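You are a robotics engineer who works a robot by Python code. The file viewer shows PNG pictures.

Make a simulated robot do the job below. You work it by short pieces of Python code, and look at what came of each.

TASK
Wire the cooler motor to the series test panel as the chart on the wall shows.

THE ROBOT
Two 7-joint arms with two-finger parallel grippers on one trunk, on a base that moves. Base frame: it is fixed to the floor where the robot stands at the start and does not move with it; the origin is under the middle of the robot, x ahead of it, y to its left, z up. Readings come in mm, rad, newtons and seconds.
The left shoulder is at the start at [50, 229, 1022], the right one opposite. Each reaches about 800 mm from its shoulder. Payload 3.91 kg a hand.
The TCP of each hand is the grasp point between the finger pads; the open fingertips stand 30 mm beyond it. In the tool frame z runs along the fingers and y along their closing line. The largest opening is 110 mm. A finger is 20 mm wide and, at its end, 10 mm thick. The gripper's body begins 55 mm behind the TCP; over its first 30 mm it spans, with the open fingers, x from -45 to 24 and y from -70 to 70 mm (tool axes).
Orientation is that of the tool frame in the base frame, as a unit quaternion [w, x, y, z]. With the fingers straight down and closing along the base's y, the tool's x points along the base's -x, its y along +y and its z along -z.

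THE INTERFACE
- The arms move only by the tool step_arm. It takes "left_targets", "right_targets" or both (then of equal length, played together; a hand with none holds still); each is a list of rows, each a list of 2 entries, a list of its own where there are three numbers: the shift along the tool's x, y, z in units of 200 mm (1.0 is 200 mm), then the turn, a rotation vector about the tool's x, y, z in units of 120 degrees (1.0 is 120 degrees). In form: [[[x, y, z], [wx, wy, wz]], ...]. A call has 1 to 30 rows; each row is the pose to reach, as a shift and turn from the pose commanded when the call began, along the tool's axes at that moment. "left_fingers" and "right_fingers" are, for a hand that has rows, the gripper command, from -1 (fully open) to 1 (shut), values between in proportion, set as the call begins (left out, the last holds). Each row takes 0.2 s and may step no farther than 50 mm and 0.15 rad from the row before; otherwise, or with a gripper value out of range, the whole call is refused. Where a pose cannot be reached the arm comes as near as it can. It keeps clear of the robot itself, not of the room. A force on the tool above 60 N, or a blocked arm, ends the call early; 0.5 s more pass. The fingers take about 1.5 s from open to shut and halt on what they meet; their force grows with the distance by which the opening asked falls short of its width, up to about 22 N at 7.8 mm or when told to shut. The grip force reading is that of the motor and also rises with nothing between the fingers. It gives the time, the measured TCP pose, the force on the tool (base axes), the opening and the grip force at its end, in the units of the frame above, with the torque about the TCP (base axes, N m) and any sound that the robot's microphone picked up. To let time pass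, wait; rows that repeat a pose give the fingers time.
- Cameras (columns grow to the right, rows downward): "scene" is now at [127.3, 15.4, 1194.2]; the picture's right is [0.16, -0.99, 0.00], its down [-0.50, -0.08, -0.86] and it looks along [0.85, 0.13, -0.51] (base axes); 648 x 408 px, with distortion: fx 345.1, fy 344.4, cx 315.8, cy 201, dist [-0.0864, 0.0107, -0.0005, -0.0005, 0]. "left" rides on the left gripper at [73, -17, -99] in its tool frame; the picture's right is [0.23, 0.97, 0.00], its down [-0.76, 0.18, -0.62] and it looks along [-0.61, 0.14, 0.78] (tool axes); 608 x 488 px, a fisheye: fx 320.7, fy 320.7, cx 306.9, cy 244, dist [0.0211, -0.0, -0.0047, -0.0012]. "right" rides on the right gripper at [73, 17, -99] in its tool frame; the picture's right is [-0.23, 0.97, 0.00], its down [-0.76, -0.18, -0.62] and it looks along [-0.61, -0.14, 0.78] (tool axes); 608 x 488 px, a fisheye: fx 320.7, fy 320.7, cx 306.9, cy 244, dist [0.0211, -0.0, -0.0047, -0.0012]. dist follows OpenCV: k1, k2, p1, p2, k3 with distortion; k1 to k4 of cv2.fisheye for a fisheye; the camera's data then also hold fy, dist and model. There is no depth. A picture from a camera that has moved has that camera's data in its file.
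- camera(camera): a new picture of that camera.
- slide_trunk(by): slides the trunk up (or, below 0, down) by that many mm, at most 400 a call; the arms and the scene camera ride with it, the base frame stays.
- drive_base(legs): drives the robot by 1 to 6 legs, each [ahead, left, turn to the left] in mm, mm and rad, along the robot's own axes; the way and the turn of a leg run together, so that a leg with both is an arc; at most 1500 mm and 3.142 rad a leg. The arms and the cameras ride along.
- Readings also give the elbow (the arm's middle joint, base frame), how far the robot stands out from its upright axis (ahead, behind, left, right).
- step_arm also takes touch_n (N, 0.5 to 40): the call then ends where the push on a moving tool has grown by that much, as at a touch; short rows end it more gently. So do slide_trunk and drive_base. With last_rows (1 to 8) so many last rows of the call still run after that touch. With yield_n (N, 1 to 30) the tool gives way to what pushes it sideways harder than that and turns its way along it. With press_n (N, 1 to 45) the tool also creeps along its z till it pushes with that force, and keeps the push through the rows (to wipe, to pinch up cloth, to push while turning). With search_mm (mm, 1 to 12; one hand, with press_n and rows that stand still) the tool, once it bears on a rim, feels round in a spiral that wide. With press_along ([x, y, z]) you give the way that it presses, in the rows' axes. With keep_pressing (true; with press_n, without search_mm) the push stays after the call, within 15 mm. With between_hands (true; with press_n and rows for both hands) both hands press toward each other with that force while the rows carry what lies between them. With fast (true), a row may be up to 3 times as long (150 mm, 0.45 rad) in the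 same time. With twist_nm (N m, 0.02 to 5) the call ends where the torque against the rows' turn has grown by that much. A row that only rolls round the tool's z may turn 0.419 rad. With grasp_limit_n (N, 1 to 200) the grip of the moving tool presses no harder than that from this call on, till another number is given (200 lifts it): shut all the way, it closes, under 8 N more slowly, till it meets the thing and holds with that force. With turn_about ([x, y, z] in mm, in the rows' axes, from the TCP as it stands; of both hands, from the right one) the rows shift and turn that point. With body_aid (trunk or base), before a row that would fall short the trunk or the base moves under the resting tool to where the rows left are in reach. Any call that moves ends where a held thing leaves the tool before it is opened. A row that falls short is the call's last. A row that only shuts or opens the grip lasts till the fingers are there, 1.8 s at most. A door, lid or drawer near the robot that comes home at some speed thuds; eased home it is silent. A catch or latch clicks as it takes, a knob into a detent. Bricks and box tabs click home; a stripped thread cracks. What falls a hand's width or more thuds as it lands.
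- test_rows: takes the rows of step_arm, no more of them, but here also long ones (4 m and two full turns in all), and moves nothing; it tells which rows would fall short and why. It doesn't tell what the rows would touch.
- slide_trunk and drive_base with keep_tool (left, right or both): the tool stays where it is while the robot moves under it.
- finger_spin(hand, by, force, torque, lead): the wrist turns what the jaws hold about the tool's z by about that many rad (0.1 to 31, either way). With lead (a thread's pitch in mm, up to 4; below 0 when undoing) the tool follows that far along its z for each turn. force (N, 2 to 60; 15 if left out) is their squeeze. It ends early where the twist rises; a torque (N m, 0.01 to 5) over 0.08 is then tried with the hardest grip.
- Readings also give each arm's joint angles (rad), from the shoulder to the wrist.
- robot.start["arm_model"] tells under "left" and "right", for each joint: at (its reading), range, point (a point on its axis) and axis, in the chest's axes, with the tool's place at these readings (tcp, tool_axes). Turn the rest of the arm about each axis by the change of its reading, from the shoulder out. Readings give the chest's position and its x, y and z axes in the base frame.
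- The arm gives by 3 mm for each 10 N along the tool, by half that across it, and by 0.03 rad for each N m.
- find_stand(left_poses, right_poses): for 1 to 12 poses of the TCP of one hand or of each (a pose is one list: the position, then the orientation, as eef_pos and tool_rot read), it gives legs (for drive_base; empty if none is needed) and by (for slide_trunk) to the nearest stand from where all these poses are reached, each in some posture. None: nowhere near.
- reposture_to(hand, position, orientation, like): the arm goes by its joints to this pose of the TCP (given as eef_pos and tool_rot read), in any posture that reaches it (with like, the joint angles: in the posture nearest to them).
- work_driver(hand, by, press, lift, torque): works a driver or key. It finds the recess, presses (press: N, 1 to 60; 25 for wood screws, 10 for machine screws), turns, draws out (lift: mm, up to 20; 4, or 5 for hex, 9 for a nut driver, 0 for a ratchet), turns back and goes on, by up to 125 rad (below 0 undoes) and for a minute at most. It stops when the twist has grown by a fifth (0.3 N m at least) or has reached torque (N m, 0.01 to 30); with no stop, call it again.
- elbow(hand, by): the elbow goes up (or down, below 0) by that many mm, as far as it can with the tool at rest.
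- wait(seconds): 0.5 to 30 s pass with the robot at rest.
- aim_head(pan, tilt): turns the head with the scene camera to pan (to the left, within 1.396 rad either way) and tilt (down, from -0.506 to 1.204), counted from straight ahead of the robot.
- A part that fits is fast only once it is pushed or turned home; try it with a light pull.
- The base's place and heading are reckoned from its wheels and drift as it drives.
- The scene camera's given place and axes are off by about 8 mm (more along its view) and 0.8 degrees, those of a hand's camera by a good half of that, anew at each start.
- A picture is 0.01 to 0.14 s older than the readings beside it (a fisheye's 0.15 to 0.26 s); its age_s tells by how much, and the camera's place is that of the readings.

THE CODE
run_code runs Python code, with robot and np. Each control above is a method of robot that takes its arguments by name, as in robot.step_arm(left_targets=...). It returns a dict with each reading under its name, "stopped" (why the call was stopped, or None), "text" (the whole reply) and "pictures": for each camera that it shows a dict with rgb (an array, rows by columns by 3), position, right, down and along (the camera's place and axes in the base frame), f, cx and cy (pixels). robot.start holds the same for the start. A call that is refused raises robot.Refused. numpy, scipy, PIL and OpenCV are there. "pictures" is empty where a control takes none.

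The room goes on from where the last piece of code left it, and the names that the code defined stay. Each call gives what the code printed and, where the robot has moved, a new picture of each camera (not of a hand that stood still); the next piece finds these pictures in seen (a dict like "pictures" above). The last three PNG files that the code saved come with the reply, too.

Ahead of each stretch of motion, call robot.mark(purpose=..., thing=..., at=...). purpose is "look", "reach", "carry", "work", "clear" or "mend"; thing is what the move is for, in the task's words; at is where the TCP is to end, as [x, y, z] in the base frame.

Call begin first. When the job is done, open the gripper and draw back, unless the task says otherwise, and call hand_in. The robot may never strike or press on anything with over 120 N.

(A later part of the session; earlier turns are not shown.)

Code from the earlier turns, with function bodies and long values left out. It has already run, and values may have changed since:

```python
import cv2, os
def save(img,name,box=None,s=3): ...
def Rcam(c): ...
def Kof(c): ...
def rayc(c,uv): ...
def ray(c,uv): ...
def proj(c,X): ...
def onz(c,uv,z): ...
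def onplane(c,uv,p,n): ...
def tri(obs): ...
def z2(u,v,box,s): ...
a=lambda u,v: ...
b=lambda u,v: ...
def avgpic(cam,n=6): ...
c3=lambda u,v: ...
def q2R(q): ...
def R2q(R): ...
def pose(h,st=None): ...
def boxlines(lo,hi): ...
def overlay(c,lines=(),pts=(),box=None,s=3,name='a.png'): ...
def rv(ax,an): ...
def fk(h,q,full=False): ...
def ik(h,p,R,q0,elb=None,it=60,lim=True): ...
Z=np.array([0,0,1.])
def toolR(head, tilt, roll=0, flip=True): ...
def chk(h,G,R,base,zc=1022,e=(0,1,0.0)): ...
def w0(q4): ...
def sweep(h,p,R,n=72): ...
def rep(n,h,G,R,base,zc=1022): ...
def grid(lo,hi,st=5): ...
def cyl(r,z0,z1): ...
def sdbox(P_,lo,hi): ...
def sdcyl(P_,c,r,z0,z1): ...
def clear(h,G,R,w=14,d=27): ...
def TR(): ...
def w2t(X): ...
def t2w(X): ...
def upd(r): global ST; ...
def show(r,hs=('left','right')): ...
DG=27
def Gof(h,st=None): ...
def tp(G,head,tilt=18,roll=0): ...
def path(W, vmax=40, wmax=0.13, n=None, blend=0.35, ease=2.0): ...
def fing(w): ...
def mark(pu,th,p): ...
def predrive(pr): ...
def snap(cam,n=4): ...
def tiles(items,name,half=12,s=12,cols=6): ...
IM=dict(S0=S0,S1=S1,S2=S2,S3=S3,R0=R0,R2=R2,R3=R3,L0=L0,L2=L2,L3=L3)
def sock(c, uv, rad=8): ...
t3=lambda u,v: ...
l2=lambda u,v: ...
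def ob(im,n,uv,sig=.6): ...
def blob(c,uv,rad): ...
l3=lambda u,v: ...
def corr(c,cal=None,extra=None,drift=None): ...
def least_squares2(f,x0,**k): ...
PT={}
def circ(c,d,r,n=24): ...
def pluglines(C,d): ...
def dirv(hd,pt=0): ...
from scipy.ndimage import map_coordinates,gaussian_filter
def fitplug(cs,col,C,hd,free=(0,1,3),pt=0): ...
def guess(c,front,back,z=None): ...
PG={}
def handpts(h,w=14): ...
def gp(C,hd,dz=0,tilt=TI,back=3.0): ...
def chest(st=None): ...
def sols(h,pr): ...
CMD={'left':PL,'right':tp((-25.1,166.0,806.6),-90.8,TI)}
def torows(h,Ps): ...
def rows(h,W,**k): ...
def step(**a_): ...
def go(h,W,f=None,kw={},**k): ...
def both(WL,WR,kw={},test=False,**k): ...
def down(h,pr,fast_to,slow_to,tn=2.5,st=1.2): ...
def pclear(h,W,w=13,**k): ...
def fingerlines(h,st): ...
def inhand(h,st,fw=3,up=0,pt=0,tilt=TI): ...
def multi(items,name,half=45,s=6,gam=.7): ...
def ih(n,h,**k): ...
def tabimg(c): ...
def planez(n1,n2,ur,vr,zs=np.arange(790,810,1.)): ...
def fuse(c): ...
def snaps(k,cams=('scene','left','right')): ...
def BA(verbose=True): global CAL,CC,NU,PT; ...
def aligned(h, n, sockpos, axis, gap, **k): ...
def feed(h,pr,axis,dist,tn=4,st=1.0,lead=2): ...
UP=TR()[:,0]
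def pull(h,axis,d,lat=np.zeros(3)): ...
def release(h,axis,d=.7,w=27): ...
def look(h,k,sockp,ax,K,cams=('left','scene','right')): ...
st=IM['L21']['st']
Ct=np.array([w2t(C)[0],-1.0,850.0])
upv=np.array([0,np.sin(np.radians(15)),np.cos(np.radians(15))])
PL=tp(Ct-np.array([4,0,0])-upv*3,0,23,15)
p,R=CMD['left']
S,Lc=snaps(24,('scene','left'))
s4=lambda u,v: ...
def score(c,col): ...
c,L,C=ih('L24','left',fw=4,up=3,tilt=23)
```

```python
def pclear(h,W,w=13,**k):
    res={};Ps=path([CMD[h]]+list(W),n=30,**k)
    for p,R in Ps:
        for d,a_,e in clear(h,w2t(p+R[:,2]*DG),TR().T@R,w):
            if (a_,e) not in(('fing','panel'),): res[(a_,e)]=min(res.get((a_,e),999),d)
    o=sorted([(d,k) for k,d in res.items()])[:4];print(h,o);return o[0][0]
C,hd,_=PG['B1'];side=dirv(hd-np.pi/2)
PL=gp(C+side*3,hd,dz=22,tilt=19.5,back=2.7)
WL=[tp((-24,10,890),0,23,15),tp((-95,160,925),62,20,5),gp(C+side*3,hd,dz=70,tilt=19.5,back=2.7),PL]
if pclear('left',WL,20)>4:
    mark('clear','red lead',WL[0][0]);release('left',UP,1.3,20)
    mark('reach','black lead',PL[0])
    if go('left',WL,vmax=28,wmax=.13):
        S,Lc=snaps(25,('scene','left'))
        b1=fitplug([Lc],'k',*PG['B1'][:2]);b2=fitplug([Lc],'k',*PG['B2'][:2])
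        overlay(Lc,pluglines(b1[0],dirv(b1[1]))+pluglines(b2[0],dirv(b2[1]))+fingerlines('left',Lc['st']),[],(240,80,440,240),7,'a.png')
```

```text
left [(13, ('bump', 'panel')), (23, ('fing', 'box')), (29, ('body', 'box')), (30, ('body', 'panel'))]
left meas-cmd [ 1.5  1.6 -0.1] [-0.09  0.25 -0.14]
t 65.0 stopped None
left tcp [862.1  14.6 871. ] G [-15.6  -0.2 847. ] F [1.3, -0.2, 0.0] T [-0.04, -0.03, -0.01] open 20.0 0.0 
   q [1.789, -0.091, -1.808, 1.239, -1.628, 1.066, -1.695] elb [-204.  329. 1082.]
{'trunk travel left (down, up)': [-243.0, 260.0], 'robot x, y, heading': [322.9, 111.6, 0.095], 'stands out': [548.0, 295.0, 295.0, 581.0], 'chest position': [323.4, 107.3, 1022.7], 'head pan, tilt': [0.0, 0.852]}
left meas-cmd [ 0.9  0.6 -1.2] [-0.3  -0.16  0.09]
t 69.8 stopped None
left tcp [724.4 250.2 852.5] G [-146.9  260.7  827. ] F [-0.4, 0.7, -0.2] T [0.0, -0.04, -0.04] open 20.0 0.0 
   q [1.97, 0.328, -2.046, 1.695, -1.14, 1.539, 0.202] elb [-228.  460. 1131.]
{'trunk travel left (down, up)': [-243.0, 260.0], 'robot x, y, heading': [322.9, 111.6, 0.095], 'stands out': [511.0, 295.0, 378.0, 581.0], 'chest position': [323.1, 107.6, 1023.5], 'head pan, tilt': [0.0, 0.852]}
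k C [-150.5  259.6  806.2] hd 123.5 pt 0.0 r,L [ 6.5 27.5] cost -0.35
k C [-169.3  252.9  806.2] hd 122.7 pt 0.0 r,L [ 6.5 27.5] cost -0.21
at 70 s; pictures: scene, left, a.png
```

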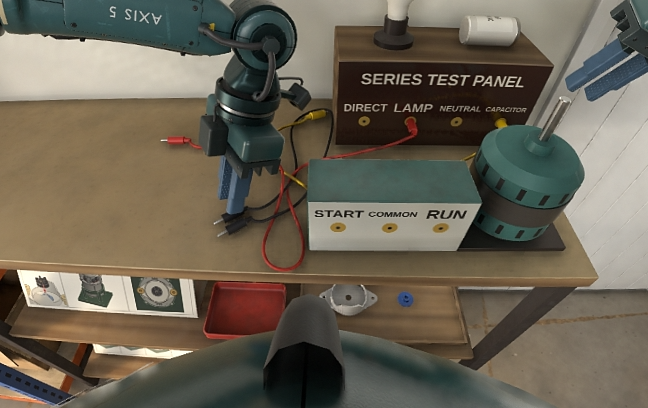

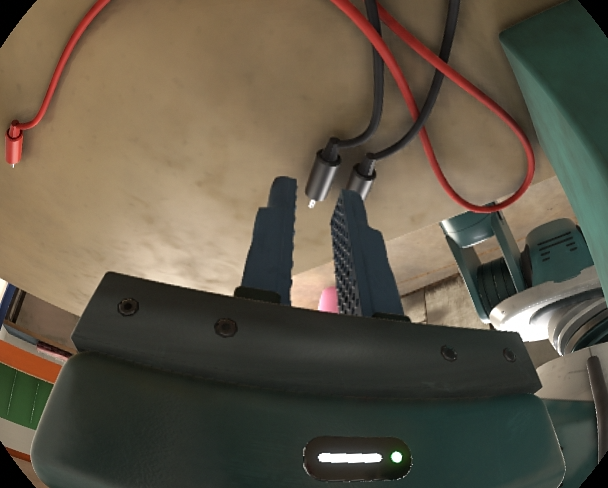

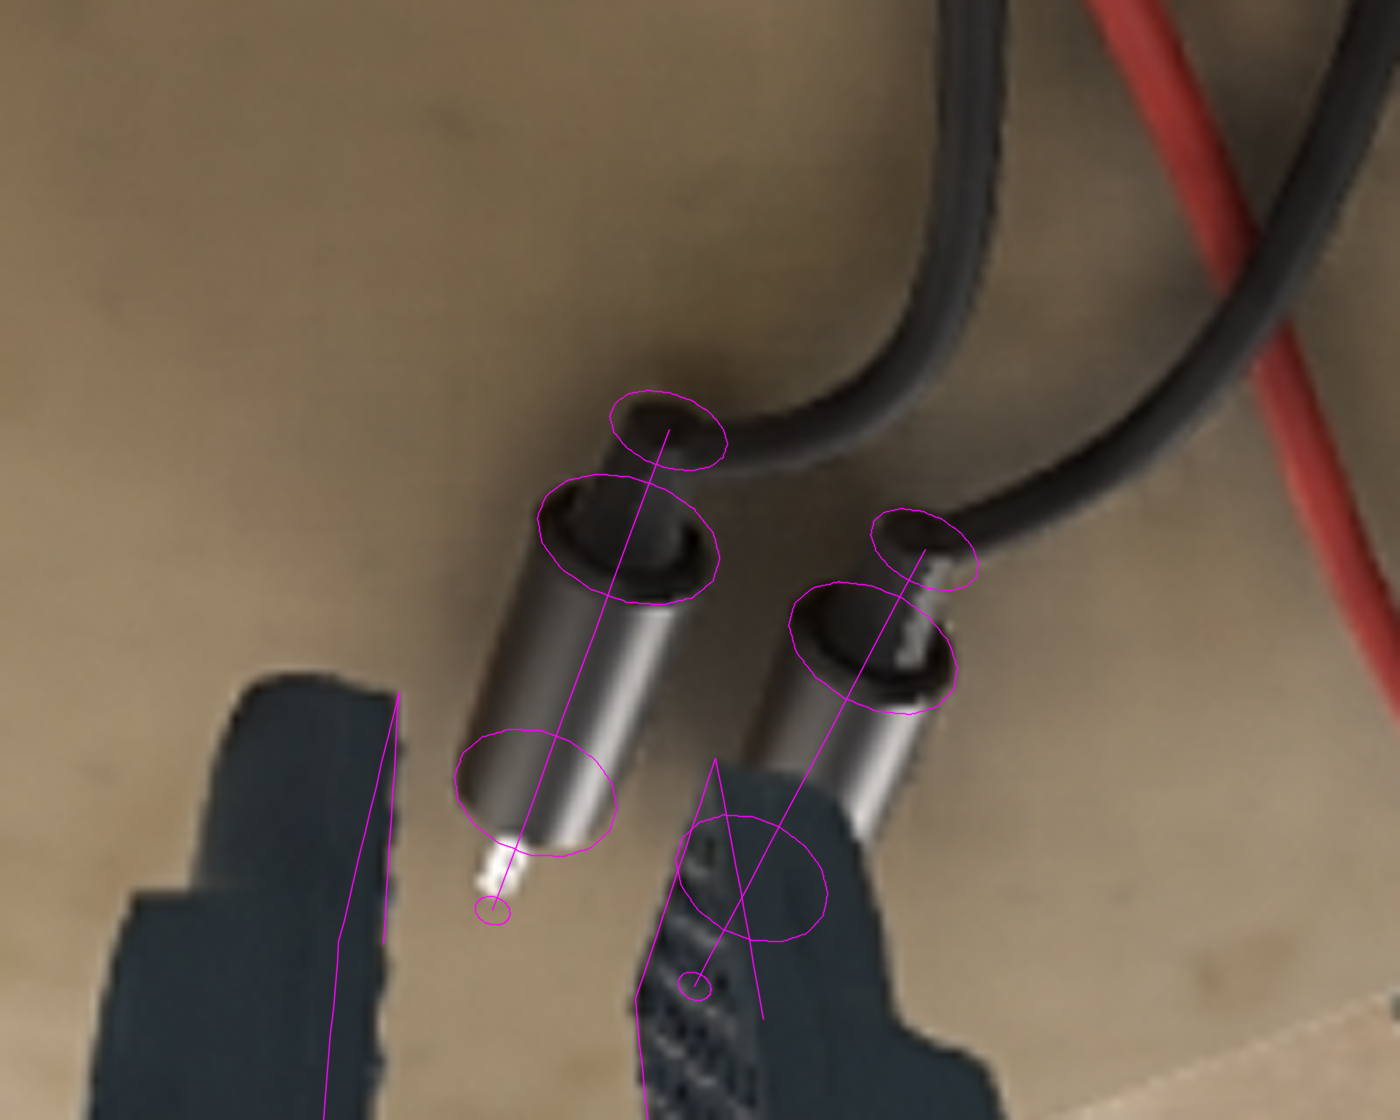

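```python
C,hd,_=b1;side=dirv(hd-np.pi/2)
bp=lambda s,l,z:gp(np.r_[(C+side*l)[:2],z],hd,tilt=19.5,back=-s)
Ps=[bp(10,4.5,826),bp(24,5.5,823),bp(32,5.9,818),bp(33,5.9,814),bp(33,5.9,810.5),bp(33,5.5,808.2),bp(33,2,808),bp(33,-3,808),bp(33,-7,808)]
mark('reach','black lead',Ps[-1][0])
r=step(left_targets=torows('left',Ps),touch_n=5)
S,Lc=snaps(26,('scene','left'))
overlay(Lc,pluglines(b1[0],dirv(b1[1]))+pluglines(b2[0],dirv(b2[1]))+fingerlines('left',Lc['st']),[],(240,80,440,240),6,'a.png')
overlay(S,pluglines(b1[0],dirv(b1[1]))+pluglines(b2[0],dirv(b2[1])),[],(180,180,280,270),8,'b.png')
```

```text
left meas-cmd [1.2 0.8 0.1] [-0.32 -0.15 -0.25]
t 72.8 stopped None
left tcp [696.1 271.  833.6] G [-173.2  283.9  808.1] F [0.2, -0.3, -0.1] T [0.01, 0.02, -0.01] open 20.0 0.2 
   q [1.965, 0.412, -2.075, 1.845, -1.196, 1.487, 0.265] elb [-233.  485. 1125.]
{'trunk travel left (down, up)': [-243.0, 260.0], 'robot x, y, heading': [322.9, 111.6, 0.095], 'stands out': [507.0, 295.0, 404.0, 581.0], 'chest position': [323.1, 107.6, 1023.5], 'head pan, tilt': [0.0, 0.852]}
at 73 s; pictures: scene, left, a.png, b.png
```

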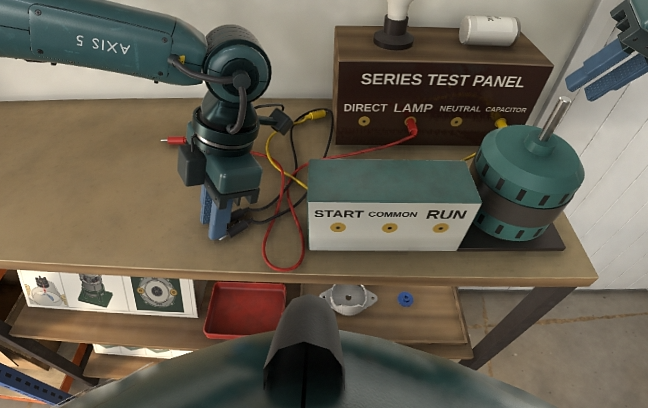

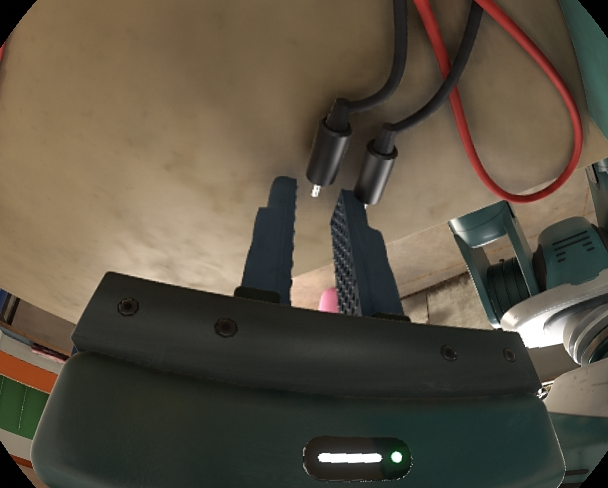

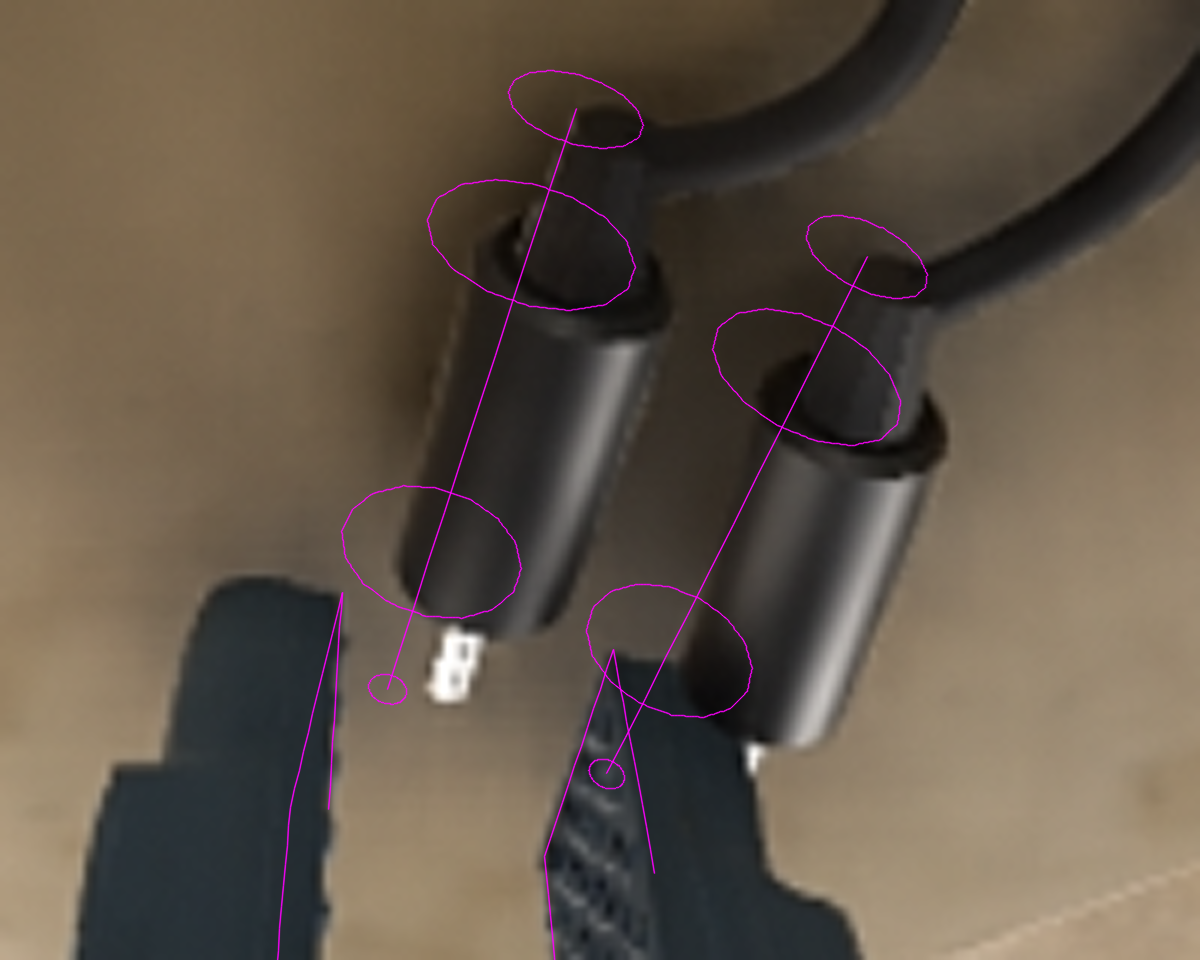

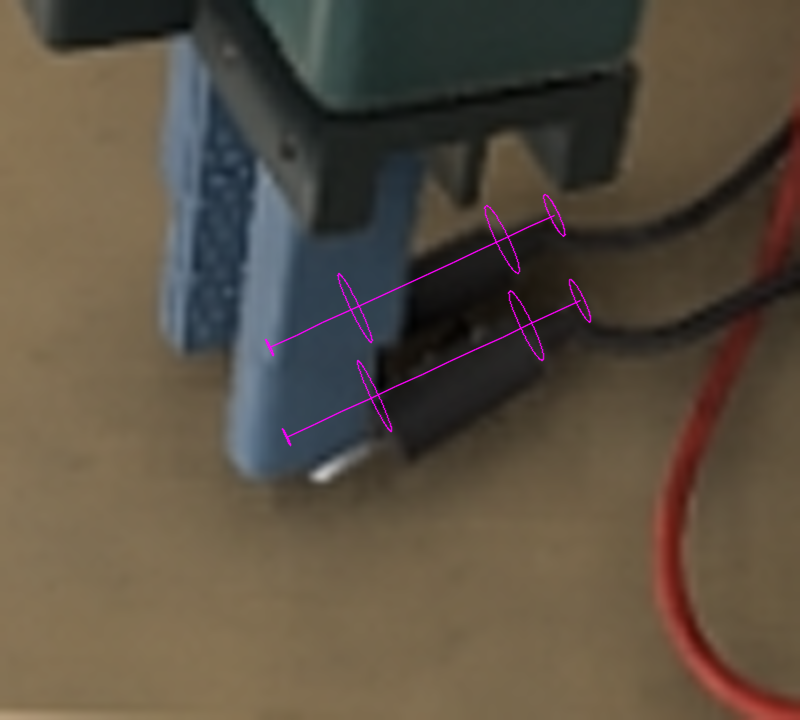

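```python
l6=lambda u,v:z2(u,v,(240,80),6)
b1=fitplug([Lc],'k',*guess(Lc,l6(487,572),l6(572,272)));b2=fitplug([Lc],'k',*guess(Lc,l6(768,680),l6(852,412)))
C,hd,_=b1;side=dirv(hd-np.pi/2)
for s in (13.75,-13.75):
    X=b2[0]+dirv(b2[1])*s-C;print('B2 along,lat',X@dirv(hd),X@side)
X=Gof('left',Lc['st'])-C;print('G',X@dirv(hd),X@side);X=CMD['left'][0]+CMD['left'][1][:,2]*DG-C;print('Gcmd',X@dirv(hd),X@side)
overlay(Lc,pluglines(b1[0],dirv(b1[1]))+pluglines(b2[0],dirv(b2[1]))+fingerlines('left',Lc['st']),[],(240,80,440,240),5,'a.png')
```

```text
k C [-154.5  258.6  806.2] hd 125.0 pt 0.0 r,L [ 6.5 27.5] cost -0.37
k C [-175.3  250.9  806.2] hd 132.0 pt 0.0 r,L [ 6.5 27.5] cost -0.31
B2 along,lat 19.32254879375368 -23.09155356465219
B2 along,lat -7.975147779145028 -19.76202479710098
G 31.23087895273941 -0.9343151139192293
Gcmd 31.686495844881804 -2.2201270133317133
at 73 s; pictures: a.png
```

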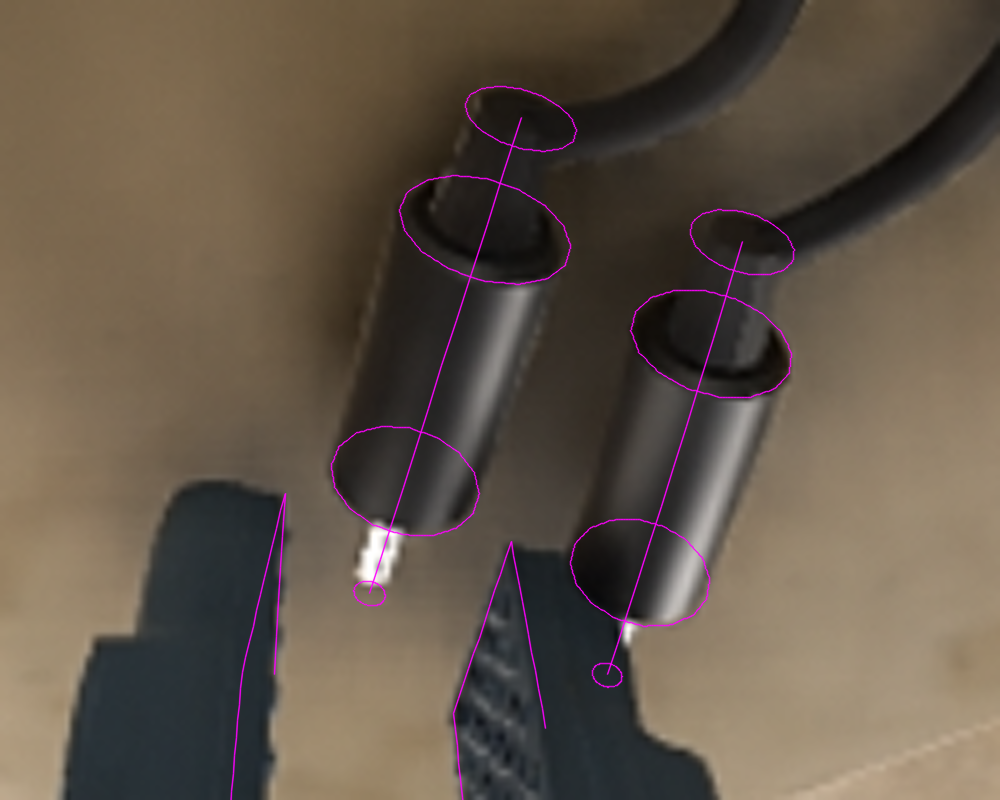

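```python
Ps=[bp(33,-4.5,808),bp(33.5,-8.5,808)]
r=step(left_targets=torows('left',Ps),touch_n=5)
S,Lc=snaps(27,('scene','left'))
def twins(Lc):
    global b1,b2,C,hd,side
    b1=fitplug([Lc],'k',*b1[:2]);b2=fitplug([Lc],'k',b2[0]-side*3,b2[1]+.08)
    C,hd,_=b1;side=dirv(hd-np.pi/2)
    for s in (13.75,-13.75):
        X=b2[0]+dirv(b2[1])*s-C;print('B2 along,lat',X@dirv(hd),X@side)
    X=Gof('left',Lc['st'])-C;print('G',X@dirv(hd),X@side);X=CMD['left'][0]+CMD['left'][1][:,2]*DG-C;print('Gcmd',X@dirv(hd),X@side)
    overlay(Lc,pluglines(b1[0],dirv(b1[1]))+pluglines(b2[0],dirv(b2[1]))+fingerlines('left',Lc['st']),[],(240,80,440,260),5,'a.png')
twins(Lc)
```

```text
left meas-cmd [ 1.3  0.1 -1.4] [-0.24 -0.07 -0.08]
t 73.8 stopped None
left tcp [690.4 267.8 832.1] G [-179.4  281.2  806.6] F [-0.5, -0.5, 0.0] T [0.01, -0.05, 0.0] open 20.0 0.1 
   q [1.983, 0.407, -2.093, 1.859, -1.173, 1.468, 0.295] elb [-234.  485. 1129.]
{'trunk travel left (down, up)': [-243.0, 260.0], 'robot x, y, heading': [322.9, 111.6, 0.095], 'stands out': [507.0, 295.0, 402.0, 581.0], 'chest position': [323.1, 107.3, 1023.7], 'head pan, tilt': [0.0, 0.852]}
k C [-153.7  257.3  806.2] hd 124.3 pt 0.0 r,L [ 6.5 27.5] cost -0.41
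k C [-178.5  248.4  806.2] hd 135.4 pt 0.0 r,L [ 6.5 27.5] cost -0.34
B2 along,lat 20.11105600424912 -28.147711506161258
B2 along,lat -6.874027722499442 -22.850990231601497
G 34.038884353801755 -7.309116704488075
Gcmd 34.97248484911565 -8.87553193531495
at 74 s; pictures: scene, left, a.png
```

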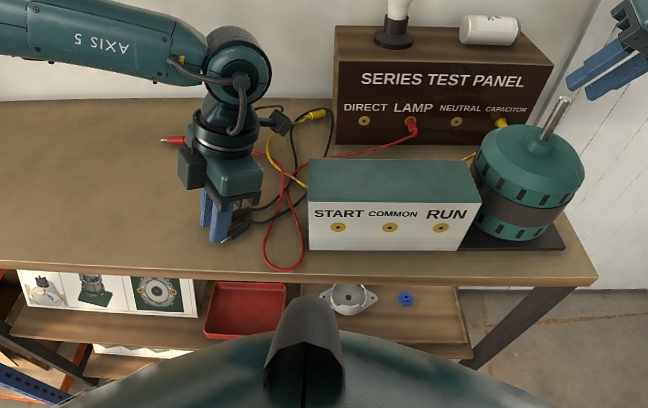

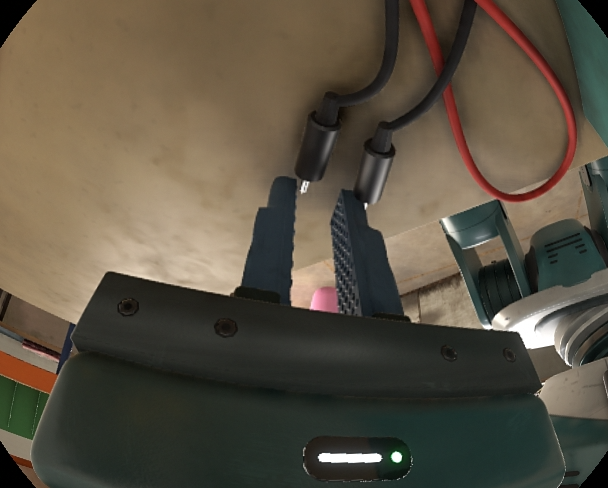

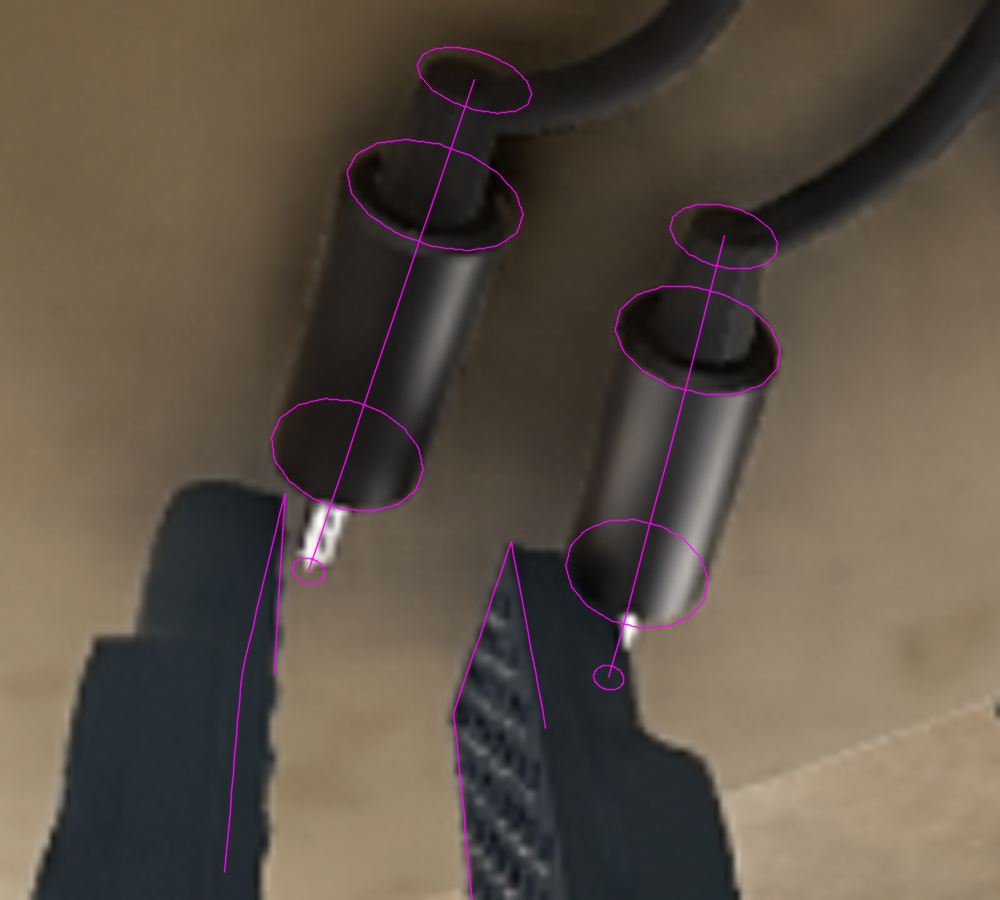

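```python
Ps=[bp(35,-4,808),bp(34.5,0,808),bp(32,.6,808)]+[bp(s,.6,808) for s in (27,22,17,12,7,2)]+[bp(-2.2,.3,807.3)]
mark('reach','black lead',Ps[-1][0])
r=step(left_targets=torows('left',Ps),touch_n=5)
S,Lc=snaps(28,('scene','left'));twins(Lc)
```

```text
left meas-cmd [-0.3  1.1  0.4] [-0.42 -0.16 -0.16]
t 76.5 stopped None
left tcp [719.4 245.7 833.2] G [-152.4  256.5  807.7] F [0.4, 0.0, -0.4] T [0.03, 0.0, 0.01] open 20.0 0.0 
   q [1.939, 0.311, -2.065, 1.7, -1.159, 1.499, 0.239] elb [-223.  458. 1122.]
{'trunk travel left (down, up)': [-243.0, 260.0], 'robot x, y, heading': [322.9, 111.6, 0.095], 'stands out': [508.0, 295.0, 373.0, 581.0], 'chest position': [323.1, 107.3, 1023.7], 'head pan, tilt': [0.0, 0.852]}
k C [-154.6  259.6  806.2] hd 126.1 pt 0.0 r,L [ 6.5 27.5] cost -0.32
k C [-182.9  246.7  806.2] hd 146.6 pt 0.0 r,L [ 6.5 27.5] cost -0.14
B2 along,lat 19.193721441028977 -35.26674119955843
B2 along,lat -6.565307576317144 -25.6374928341082
G -4.369855406945678 0.6778512426181773
Gcmd -4.611768326222499 -0.3717662753163111
at 77 s; pictures: scene, left, a.png
```

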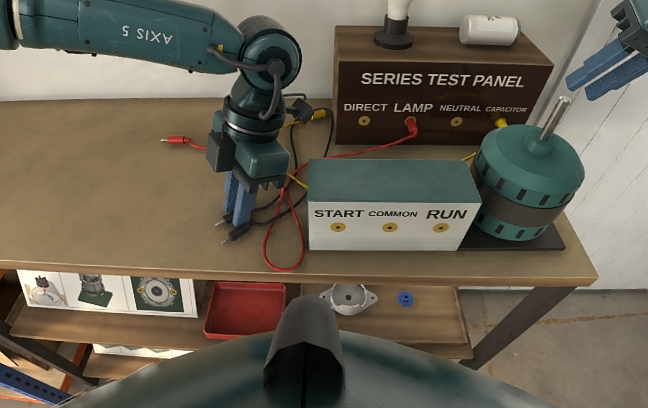

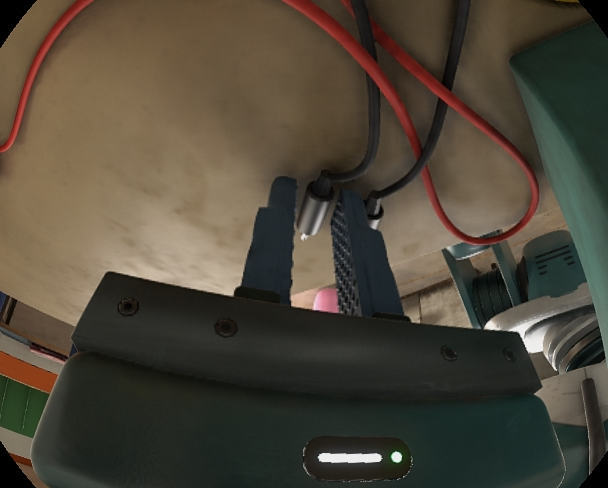

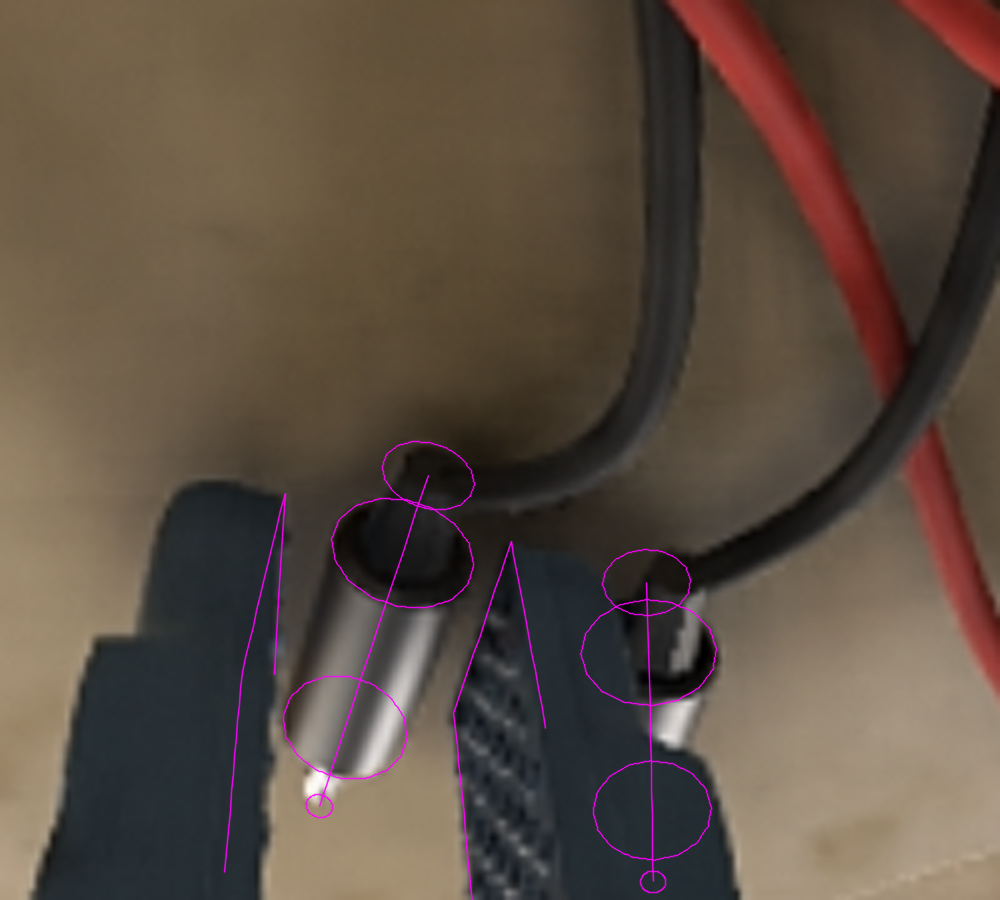

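```python
p,R=CMD['left'];PL=(p+dirv(hd)*1.3-Z*2.3,R)
r=step(left_targets=torows('left',[PL]))
r=step(left_targets=torows('left',[PL]),left_fingers=1)
(Lc,)=snaps(29,('left',))
multi([ih('L12','left',fw=1,tilt=20),ih('L29','left',fw=2.7,tilt=19.5)],'a.png',52)
```

```text
left meas-cmd [1.2 0.2 1.6] [-0.47 -0.28 -0.02]
t 76.9 stopped None
left tcp [720.1 245.9 832.1] G [-151.6  256.6  806.6] F [1.7, -0.1, 3.0] T [-0.04, -0.03, 0.02] open 20.0 0.4 
   q [1.937, 0.312, -2.065, 1.703, -1.162, 1.496, 0.243] elb [-220.  456. 1125.]
{'trunk travel left (down, up)': [-243.0, 260.0], 'robot x, y, heading': [322.9, 111.6, 0.095], 'stands out': [508.0, 295.0, 373.0, 581.0], 'chest position': [323.1, 107.3, 1023.7], 'head pan, tilt': [0.0, 0.852]}
left meas-cmd [1.  0.4 1.6] [-0.3   0.01  0.01]
t 77.7 stopped None
left tcp [719.9 246.1 832.1] G [-151.9  256.9  806.6] F [1.5, 0.7, 3.0] T [0.07, -0.01, 0.02] open 11.4 21.7 
   q [1.937, 0.312, -2.065, 1.702, -1.159, 1.499, 0.239] elb [-223.  454. 1121.]
{'trunk travel left (down, up)': [-243.0, 260.0], 'robot x, y, heading': [322.9, 111.6, 0.095], 'stands out': [508.0, 295.0, 373.0, 581.0], 'chest position': [323.0, 107.3, 1023.7], 'head pan, tilt': [0.0, 0.852]}
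at 78 s; pictures: scene, left, a.png
```

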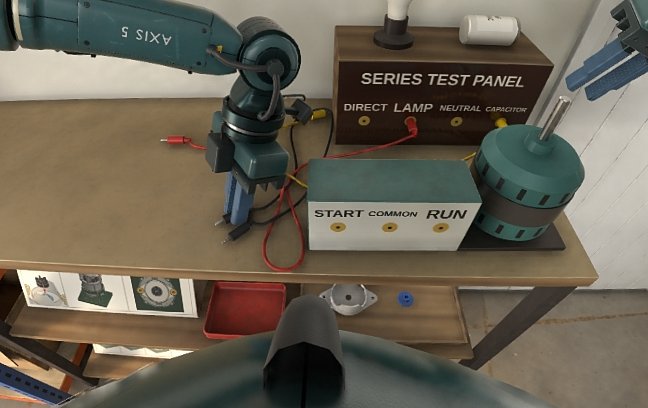

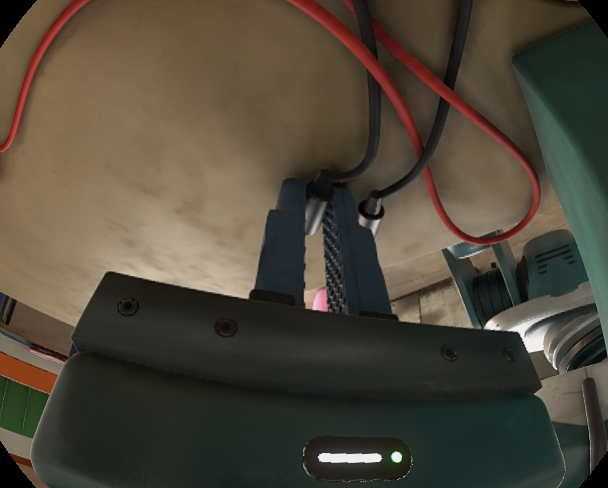

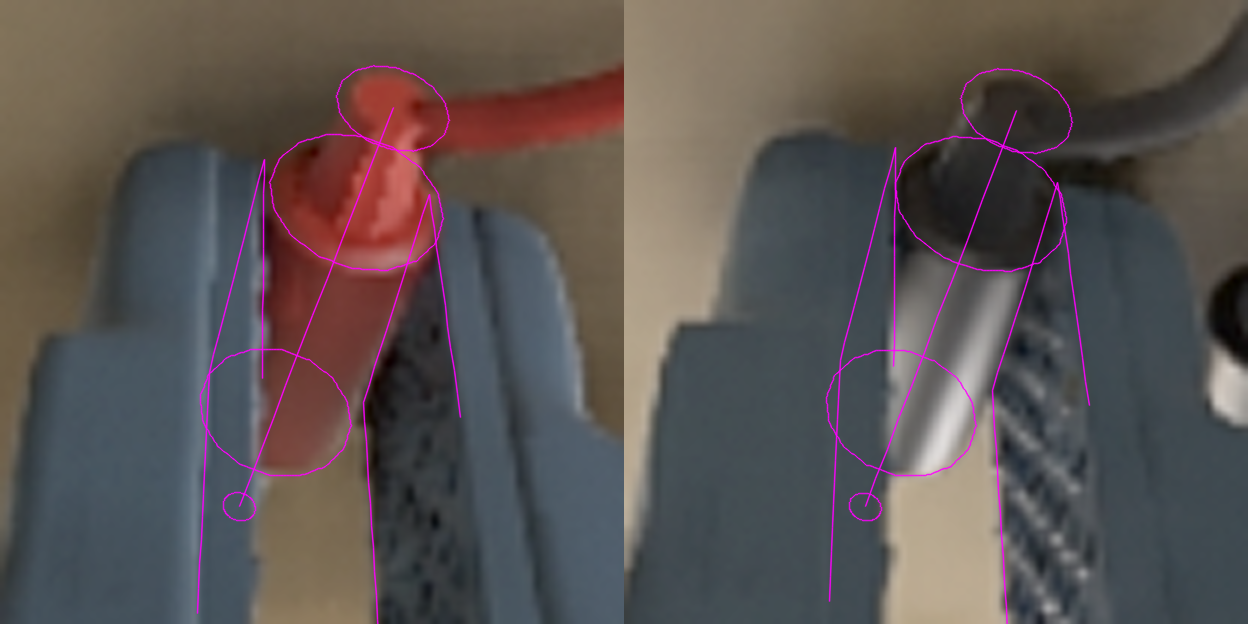

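```python
WL=[tp((-150,255,836),122,19.5),tp((-95,205,875),65,19.5,5),tp((-58,95,892),15,19.5,18)]
if pclear('left',WL)>6:
    mark('carry','black lead to NEUTRAL',WL[-1][0])
    if go('left',WL,vmax=16,wmax=.11,ease=3):
        S,Lc,Rc=snaps(30);save(S['rgb'],'a.png',(100,0,600,280),4)
        multi([ih(n,'left',fw=2.7,tilt=19.5) for n in('L30','S30','R30')],'b.png',52)
```

```text
left [(20, ('body', 'box')), (29, ('fing', 'box')), (39, ('flange', 'box')), (50, ('cam', 'box'))]
left meas-cmd [1.6 1.2 0.6] [-0.16  0.05 -0.09]
t 82.8 stopped None
left tcp [812.6 105.7 916.8] G [-56.4  96.1 892.6] F [0.5, -0.4, -0.1] T [-0.02, -0.02, -0.02] open 11.3 21.7 
   q [1.943, 0.225, -1.796, 1.676, -1.614, 1.141, -1.33] elb [-219.  425. 1132.]
{'trunk travel left (down, up)': [-243.0, 260.0], 'robot x, y, heading': [322.9, 111.6, 0.095], 'stands out': [511.0, 295.0, 336.0, 581.0], 'chest position': [323.7, 108.6, 1023.2], 'head pan, tilt': [0.0, 0.852]}
at 83 s; pictures: scene, left, a.png, b.png
```

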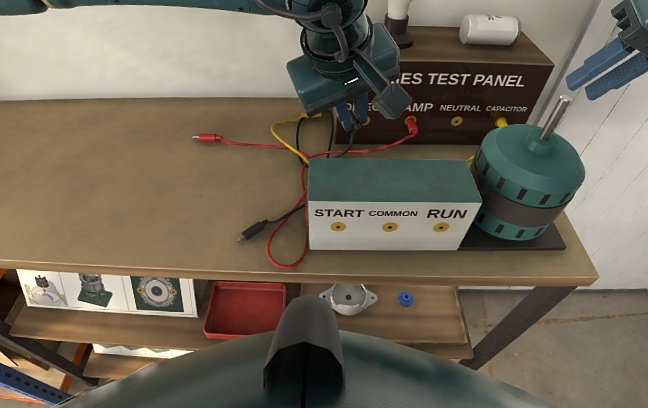

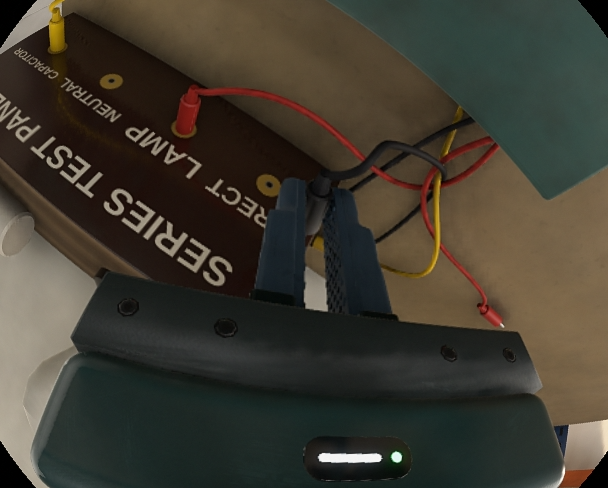

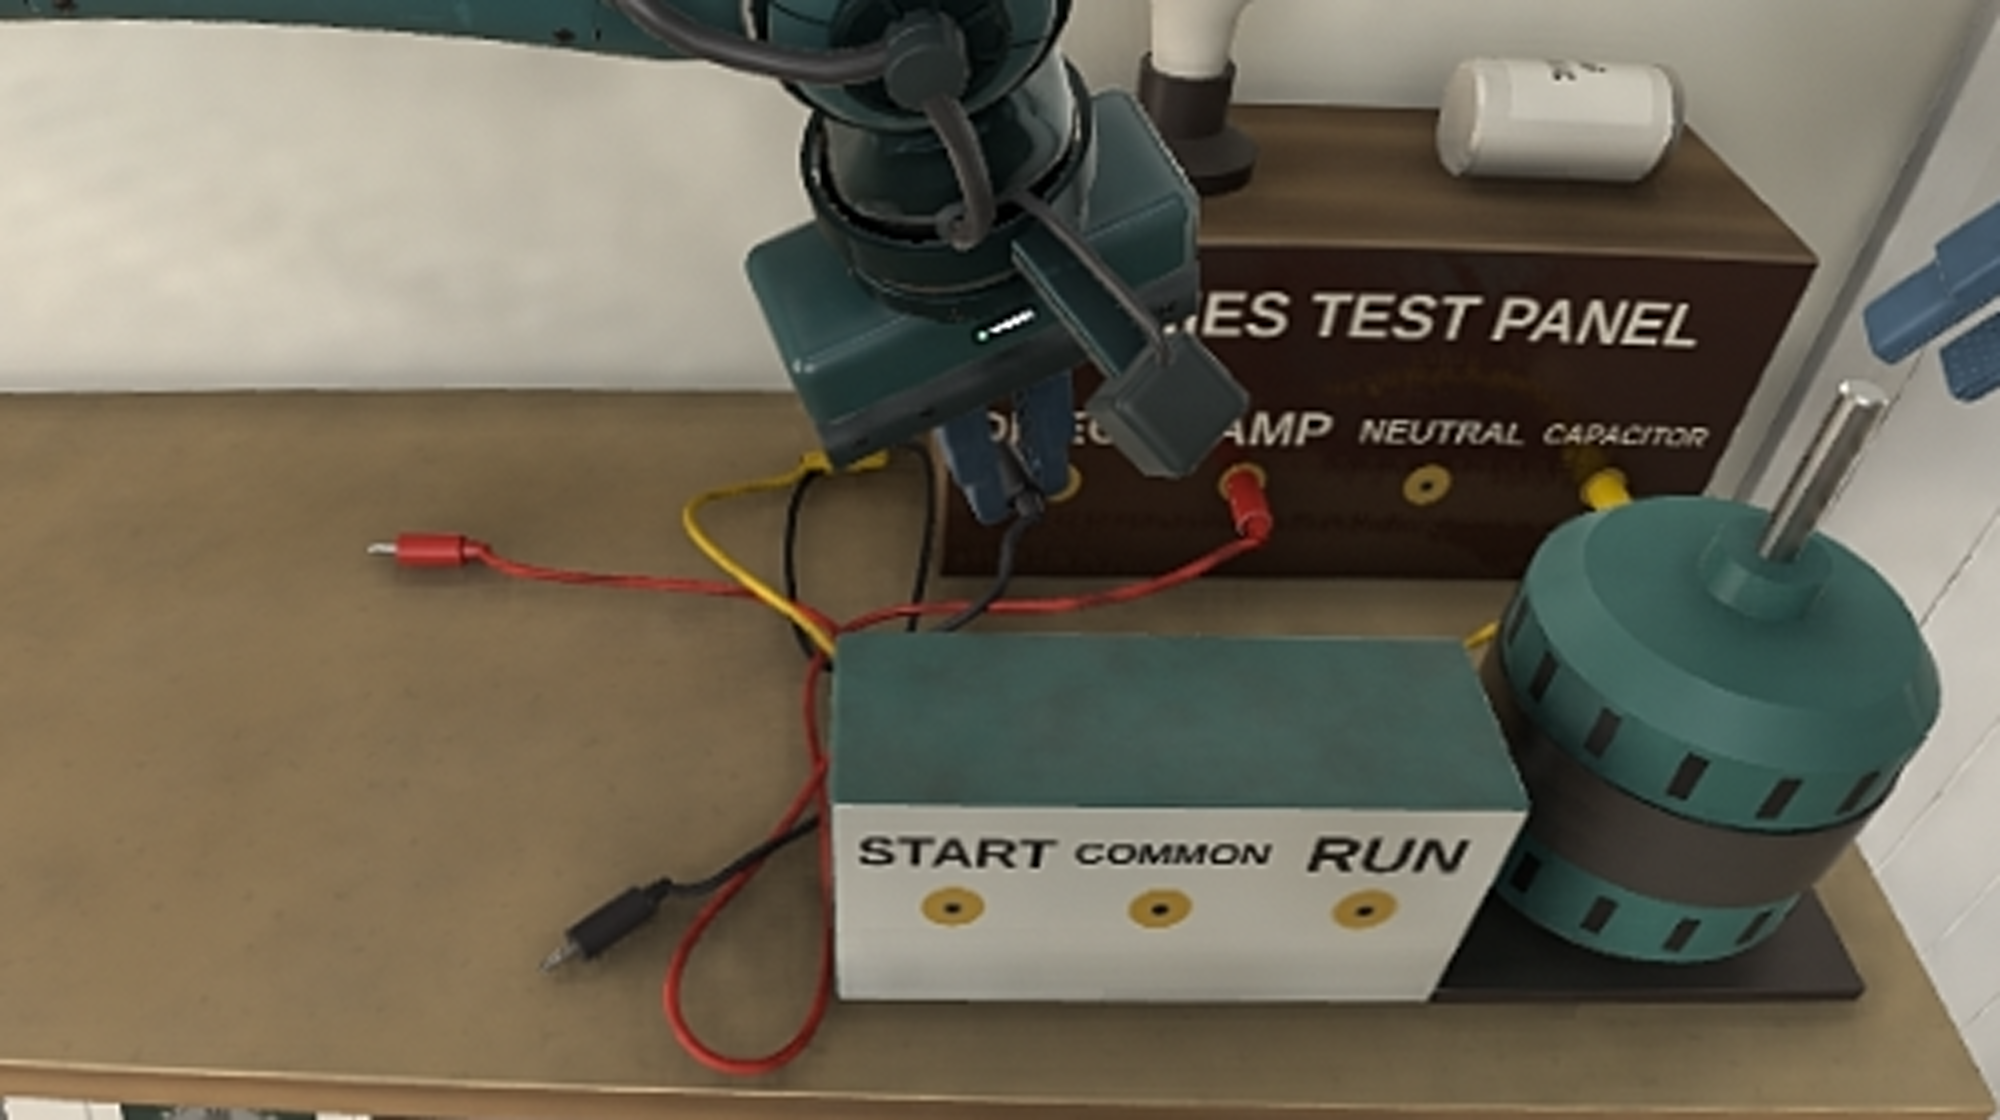

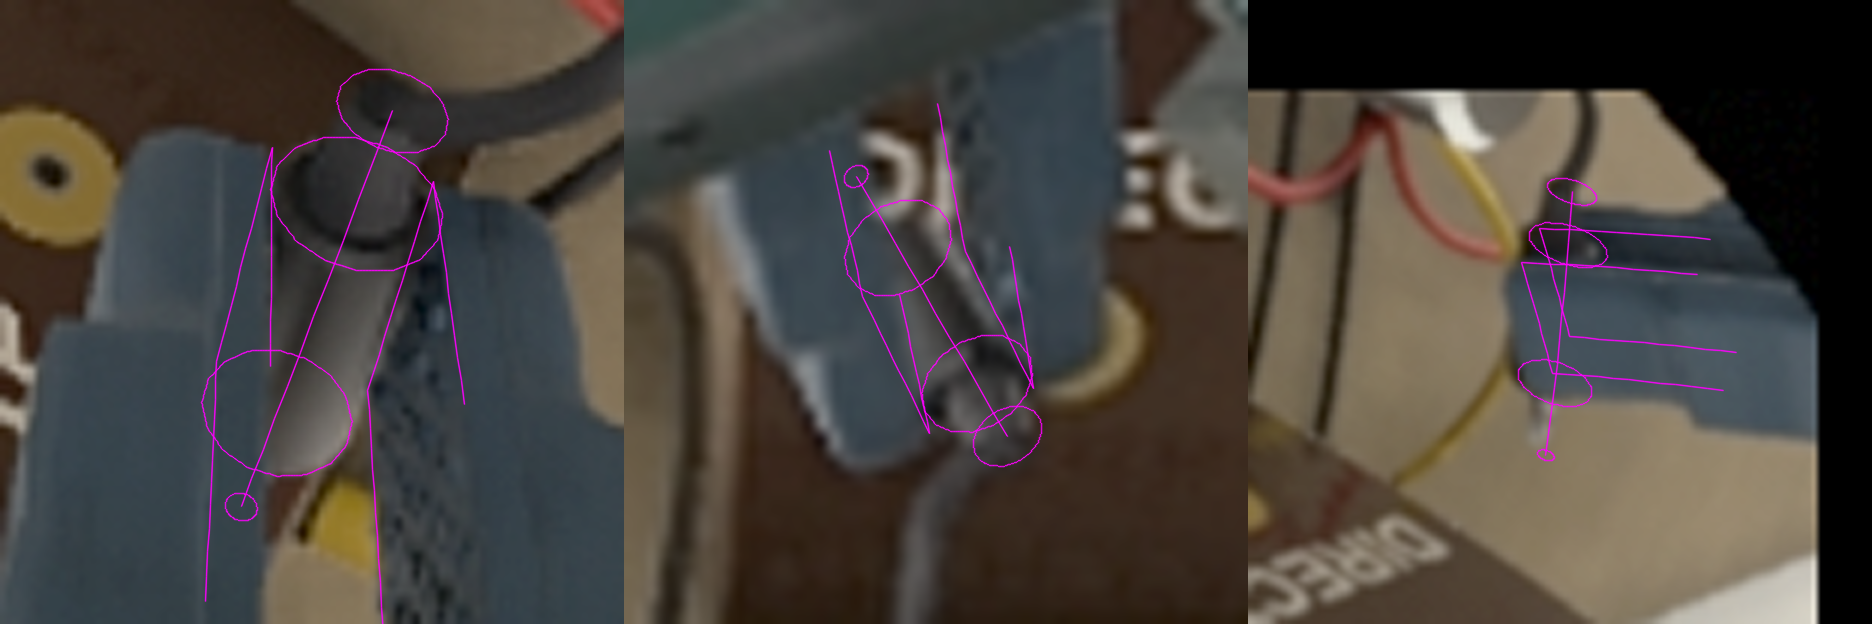

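```python
WL=[tp((-48,5,892),3,19.5,30),tp((-42,-72,884),0,19.5,32),tp((-40,-74.5,850.5),0,19.5,32)]
if pclear('left',WL)>6:
    mark('carry','black lead to NEUTRAL',WL[-1][0])
    if go('left',WL,vmax=14,wmax=.11,ease=2):
        K=dict(fw=2.5,up=-.3,tilt=19.5)
        look('left',31,PT['NEUTRAL'],UP,K);save(CC['S31']['rgb'],'a.png',(100,0,600,280),4)
```

```text
left [(16, ('cam', 'motor')), (20, ('body', 'motor')), (27, ('fing', 'motor')), (28, ('bump', 'panel'))]
left meas-cmd [-0.5  0.   0.6] [-0.36  0.14  0.11]
t 86.6 stopped None
left tcp [844.8 -54.5 872.7] G [-40.5 -74.6 851.2] F [-1.4, 0.3, 0.0] T [0.01, 0.0, 0.01] open 11.3 22.3 
   q [1.705, -0.122, -1.744, 1.236, -1.662, 0.84, -1.587] elb [-202.  320. 1061.]
{'trunk travel left (down, up)': [-243.0, 260.0], 'robot x, y, heading': [322.9, 111.6, 0.095], 'stands out': [528.0, 295.0, 295.0, 581.0], 'chest position': [323.9, 106.9, 1023.9], 'head pan, tilt': [0.0, 0.852]}
depth [-9.0, -9.3, -9.3] F [-1.4  0.4  0. ]
at 87 s; pictures: scene, left, b.png, c.png, a.png
```

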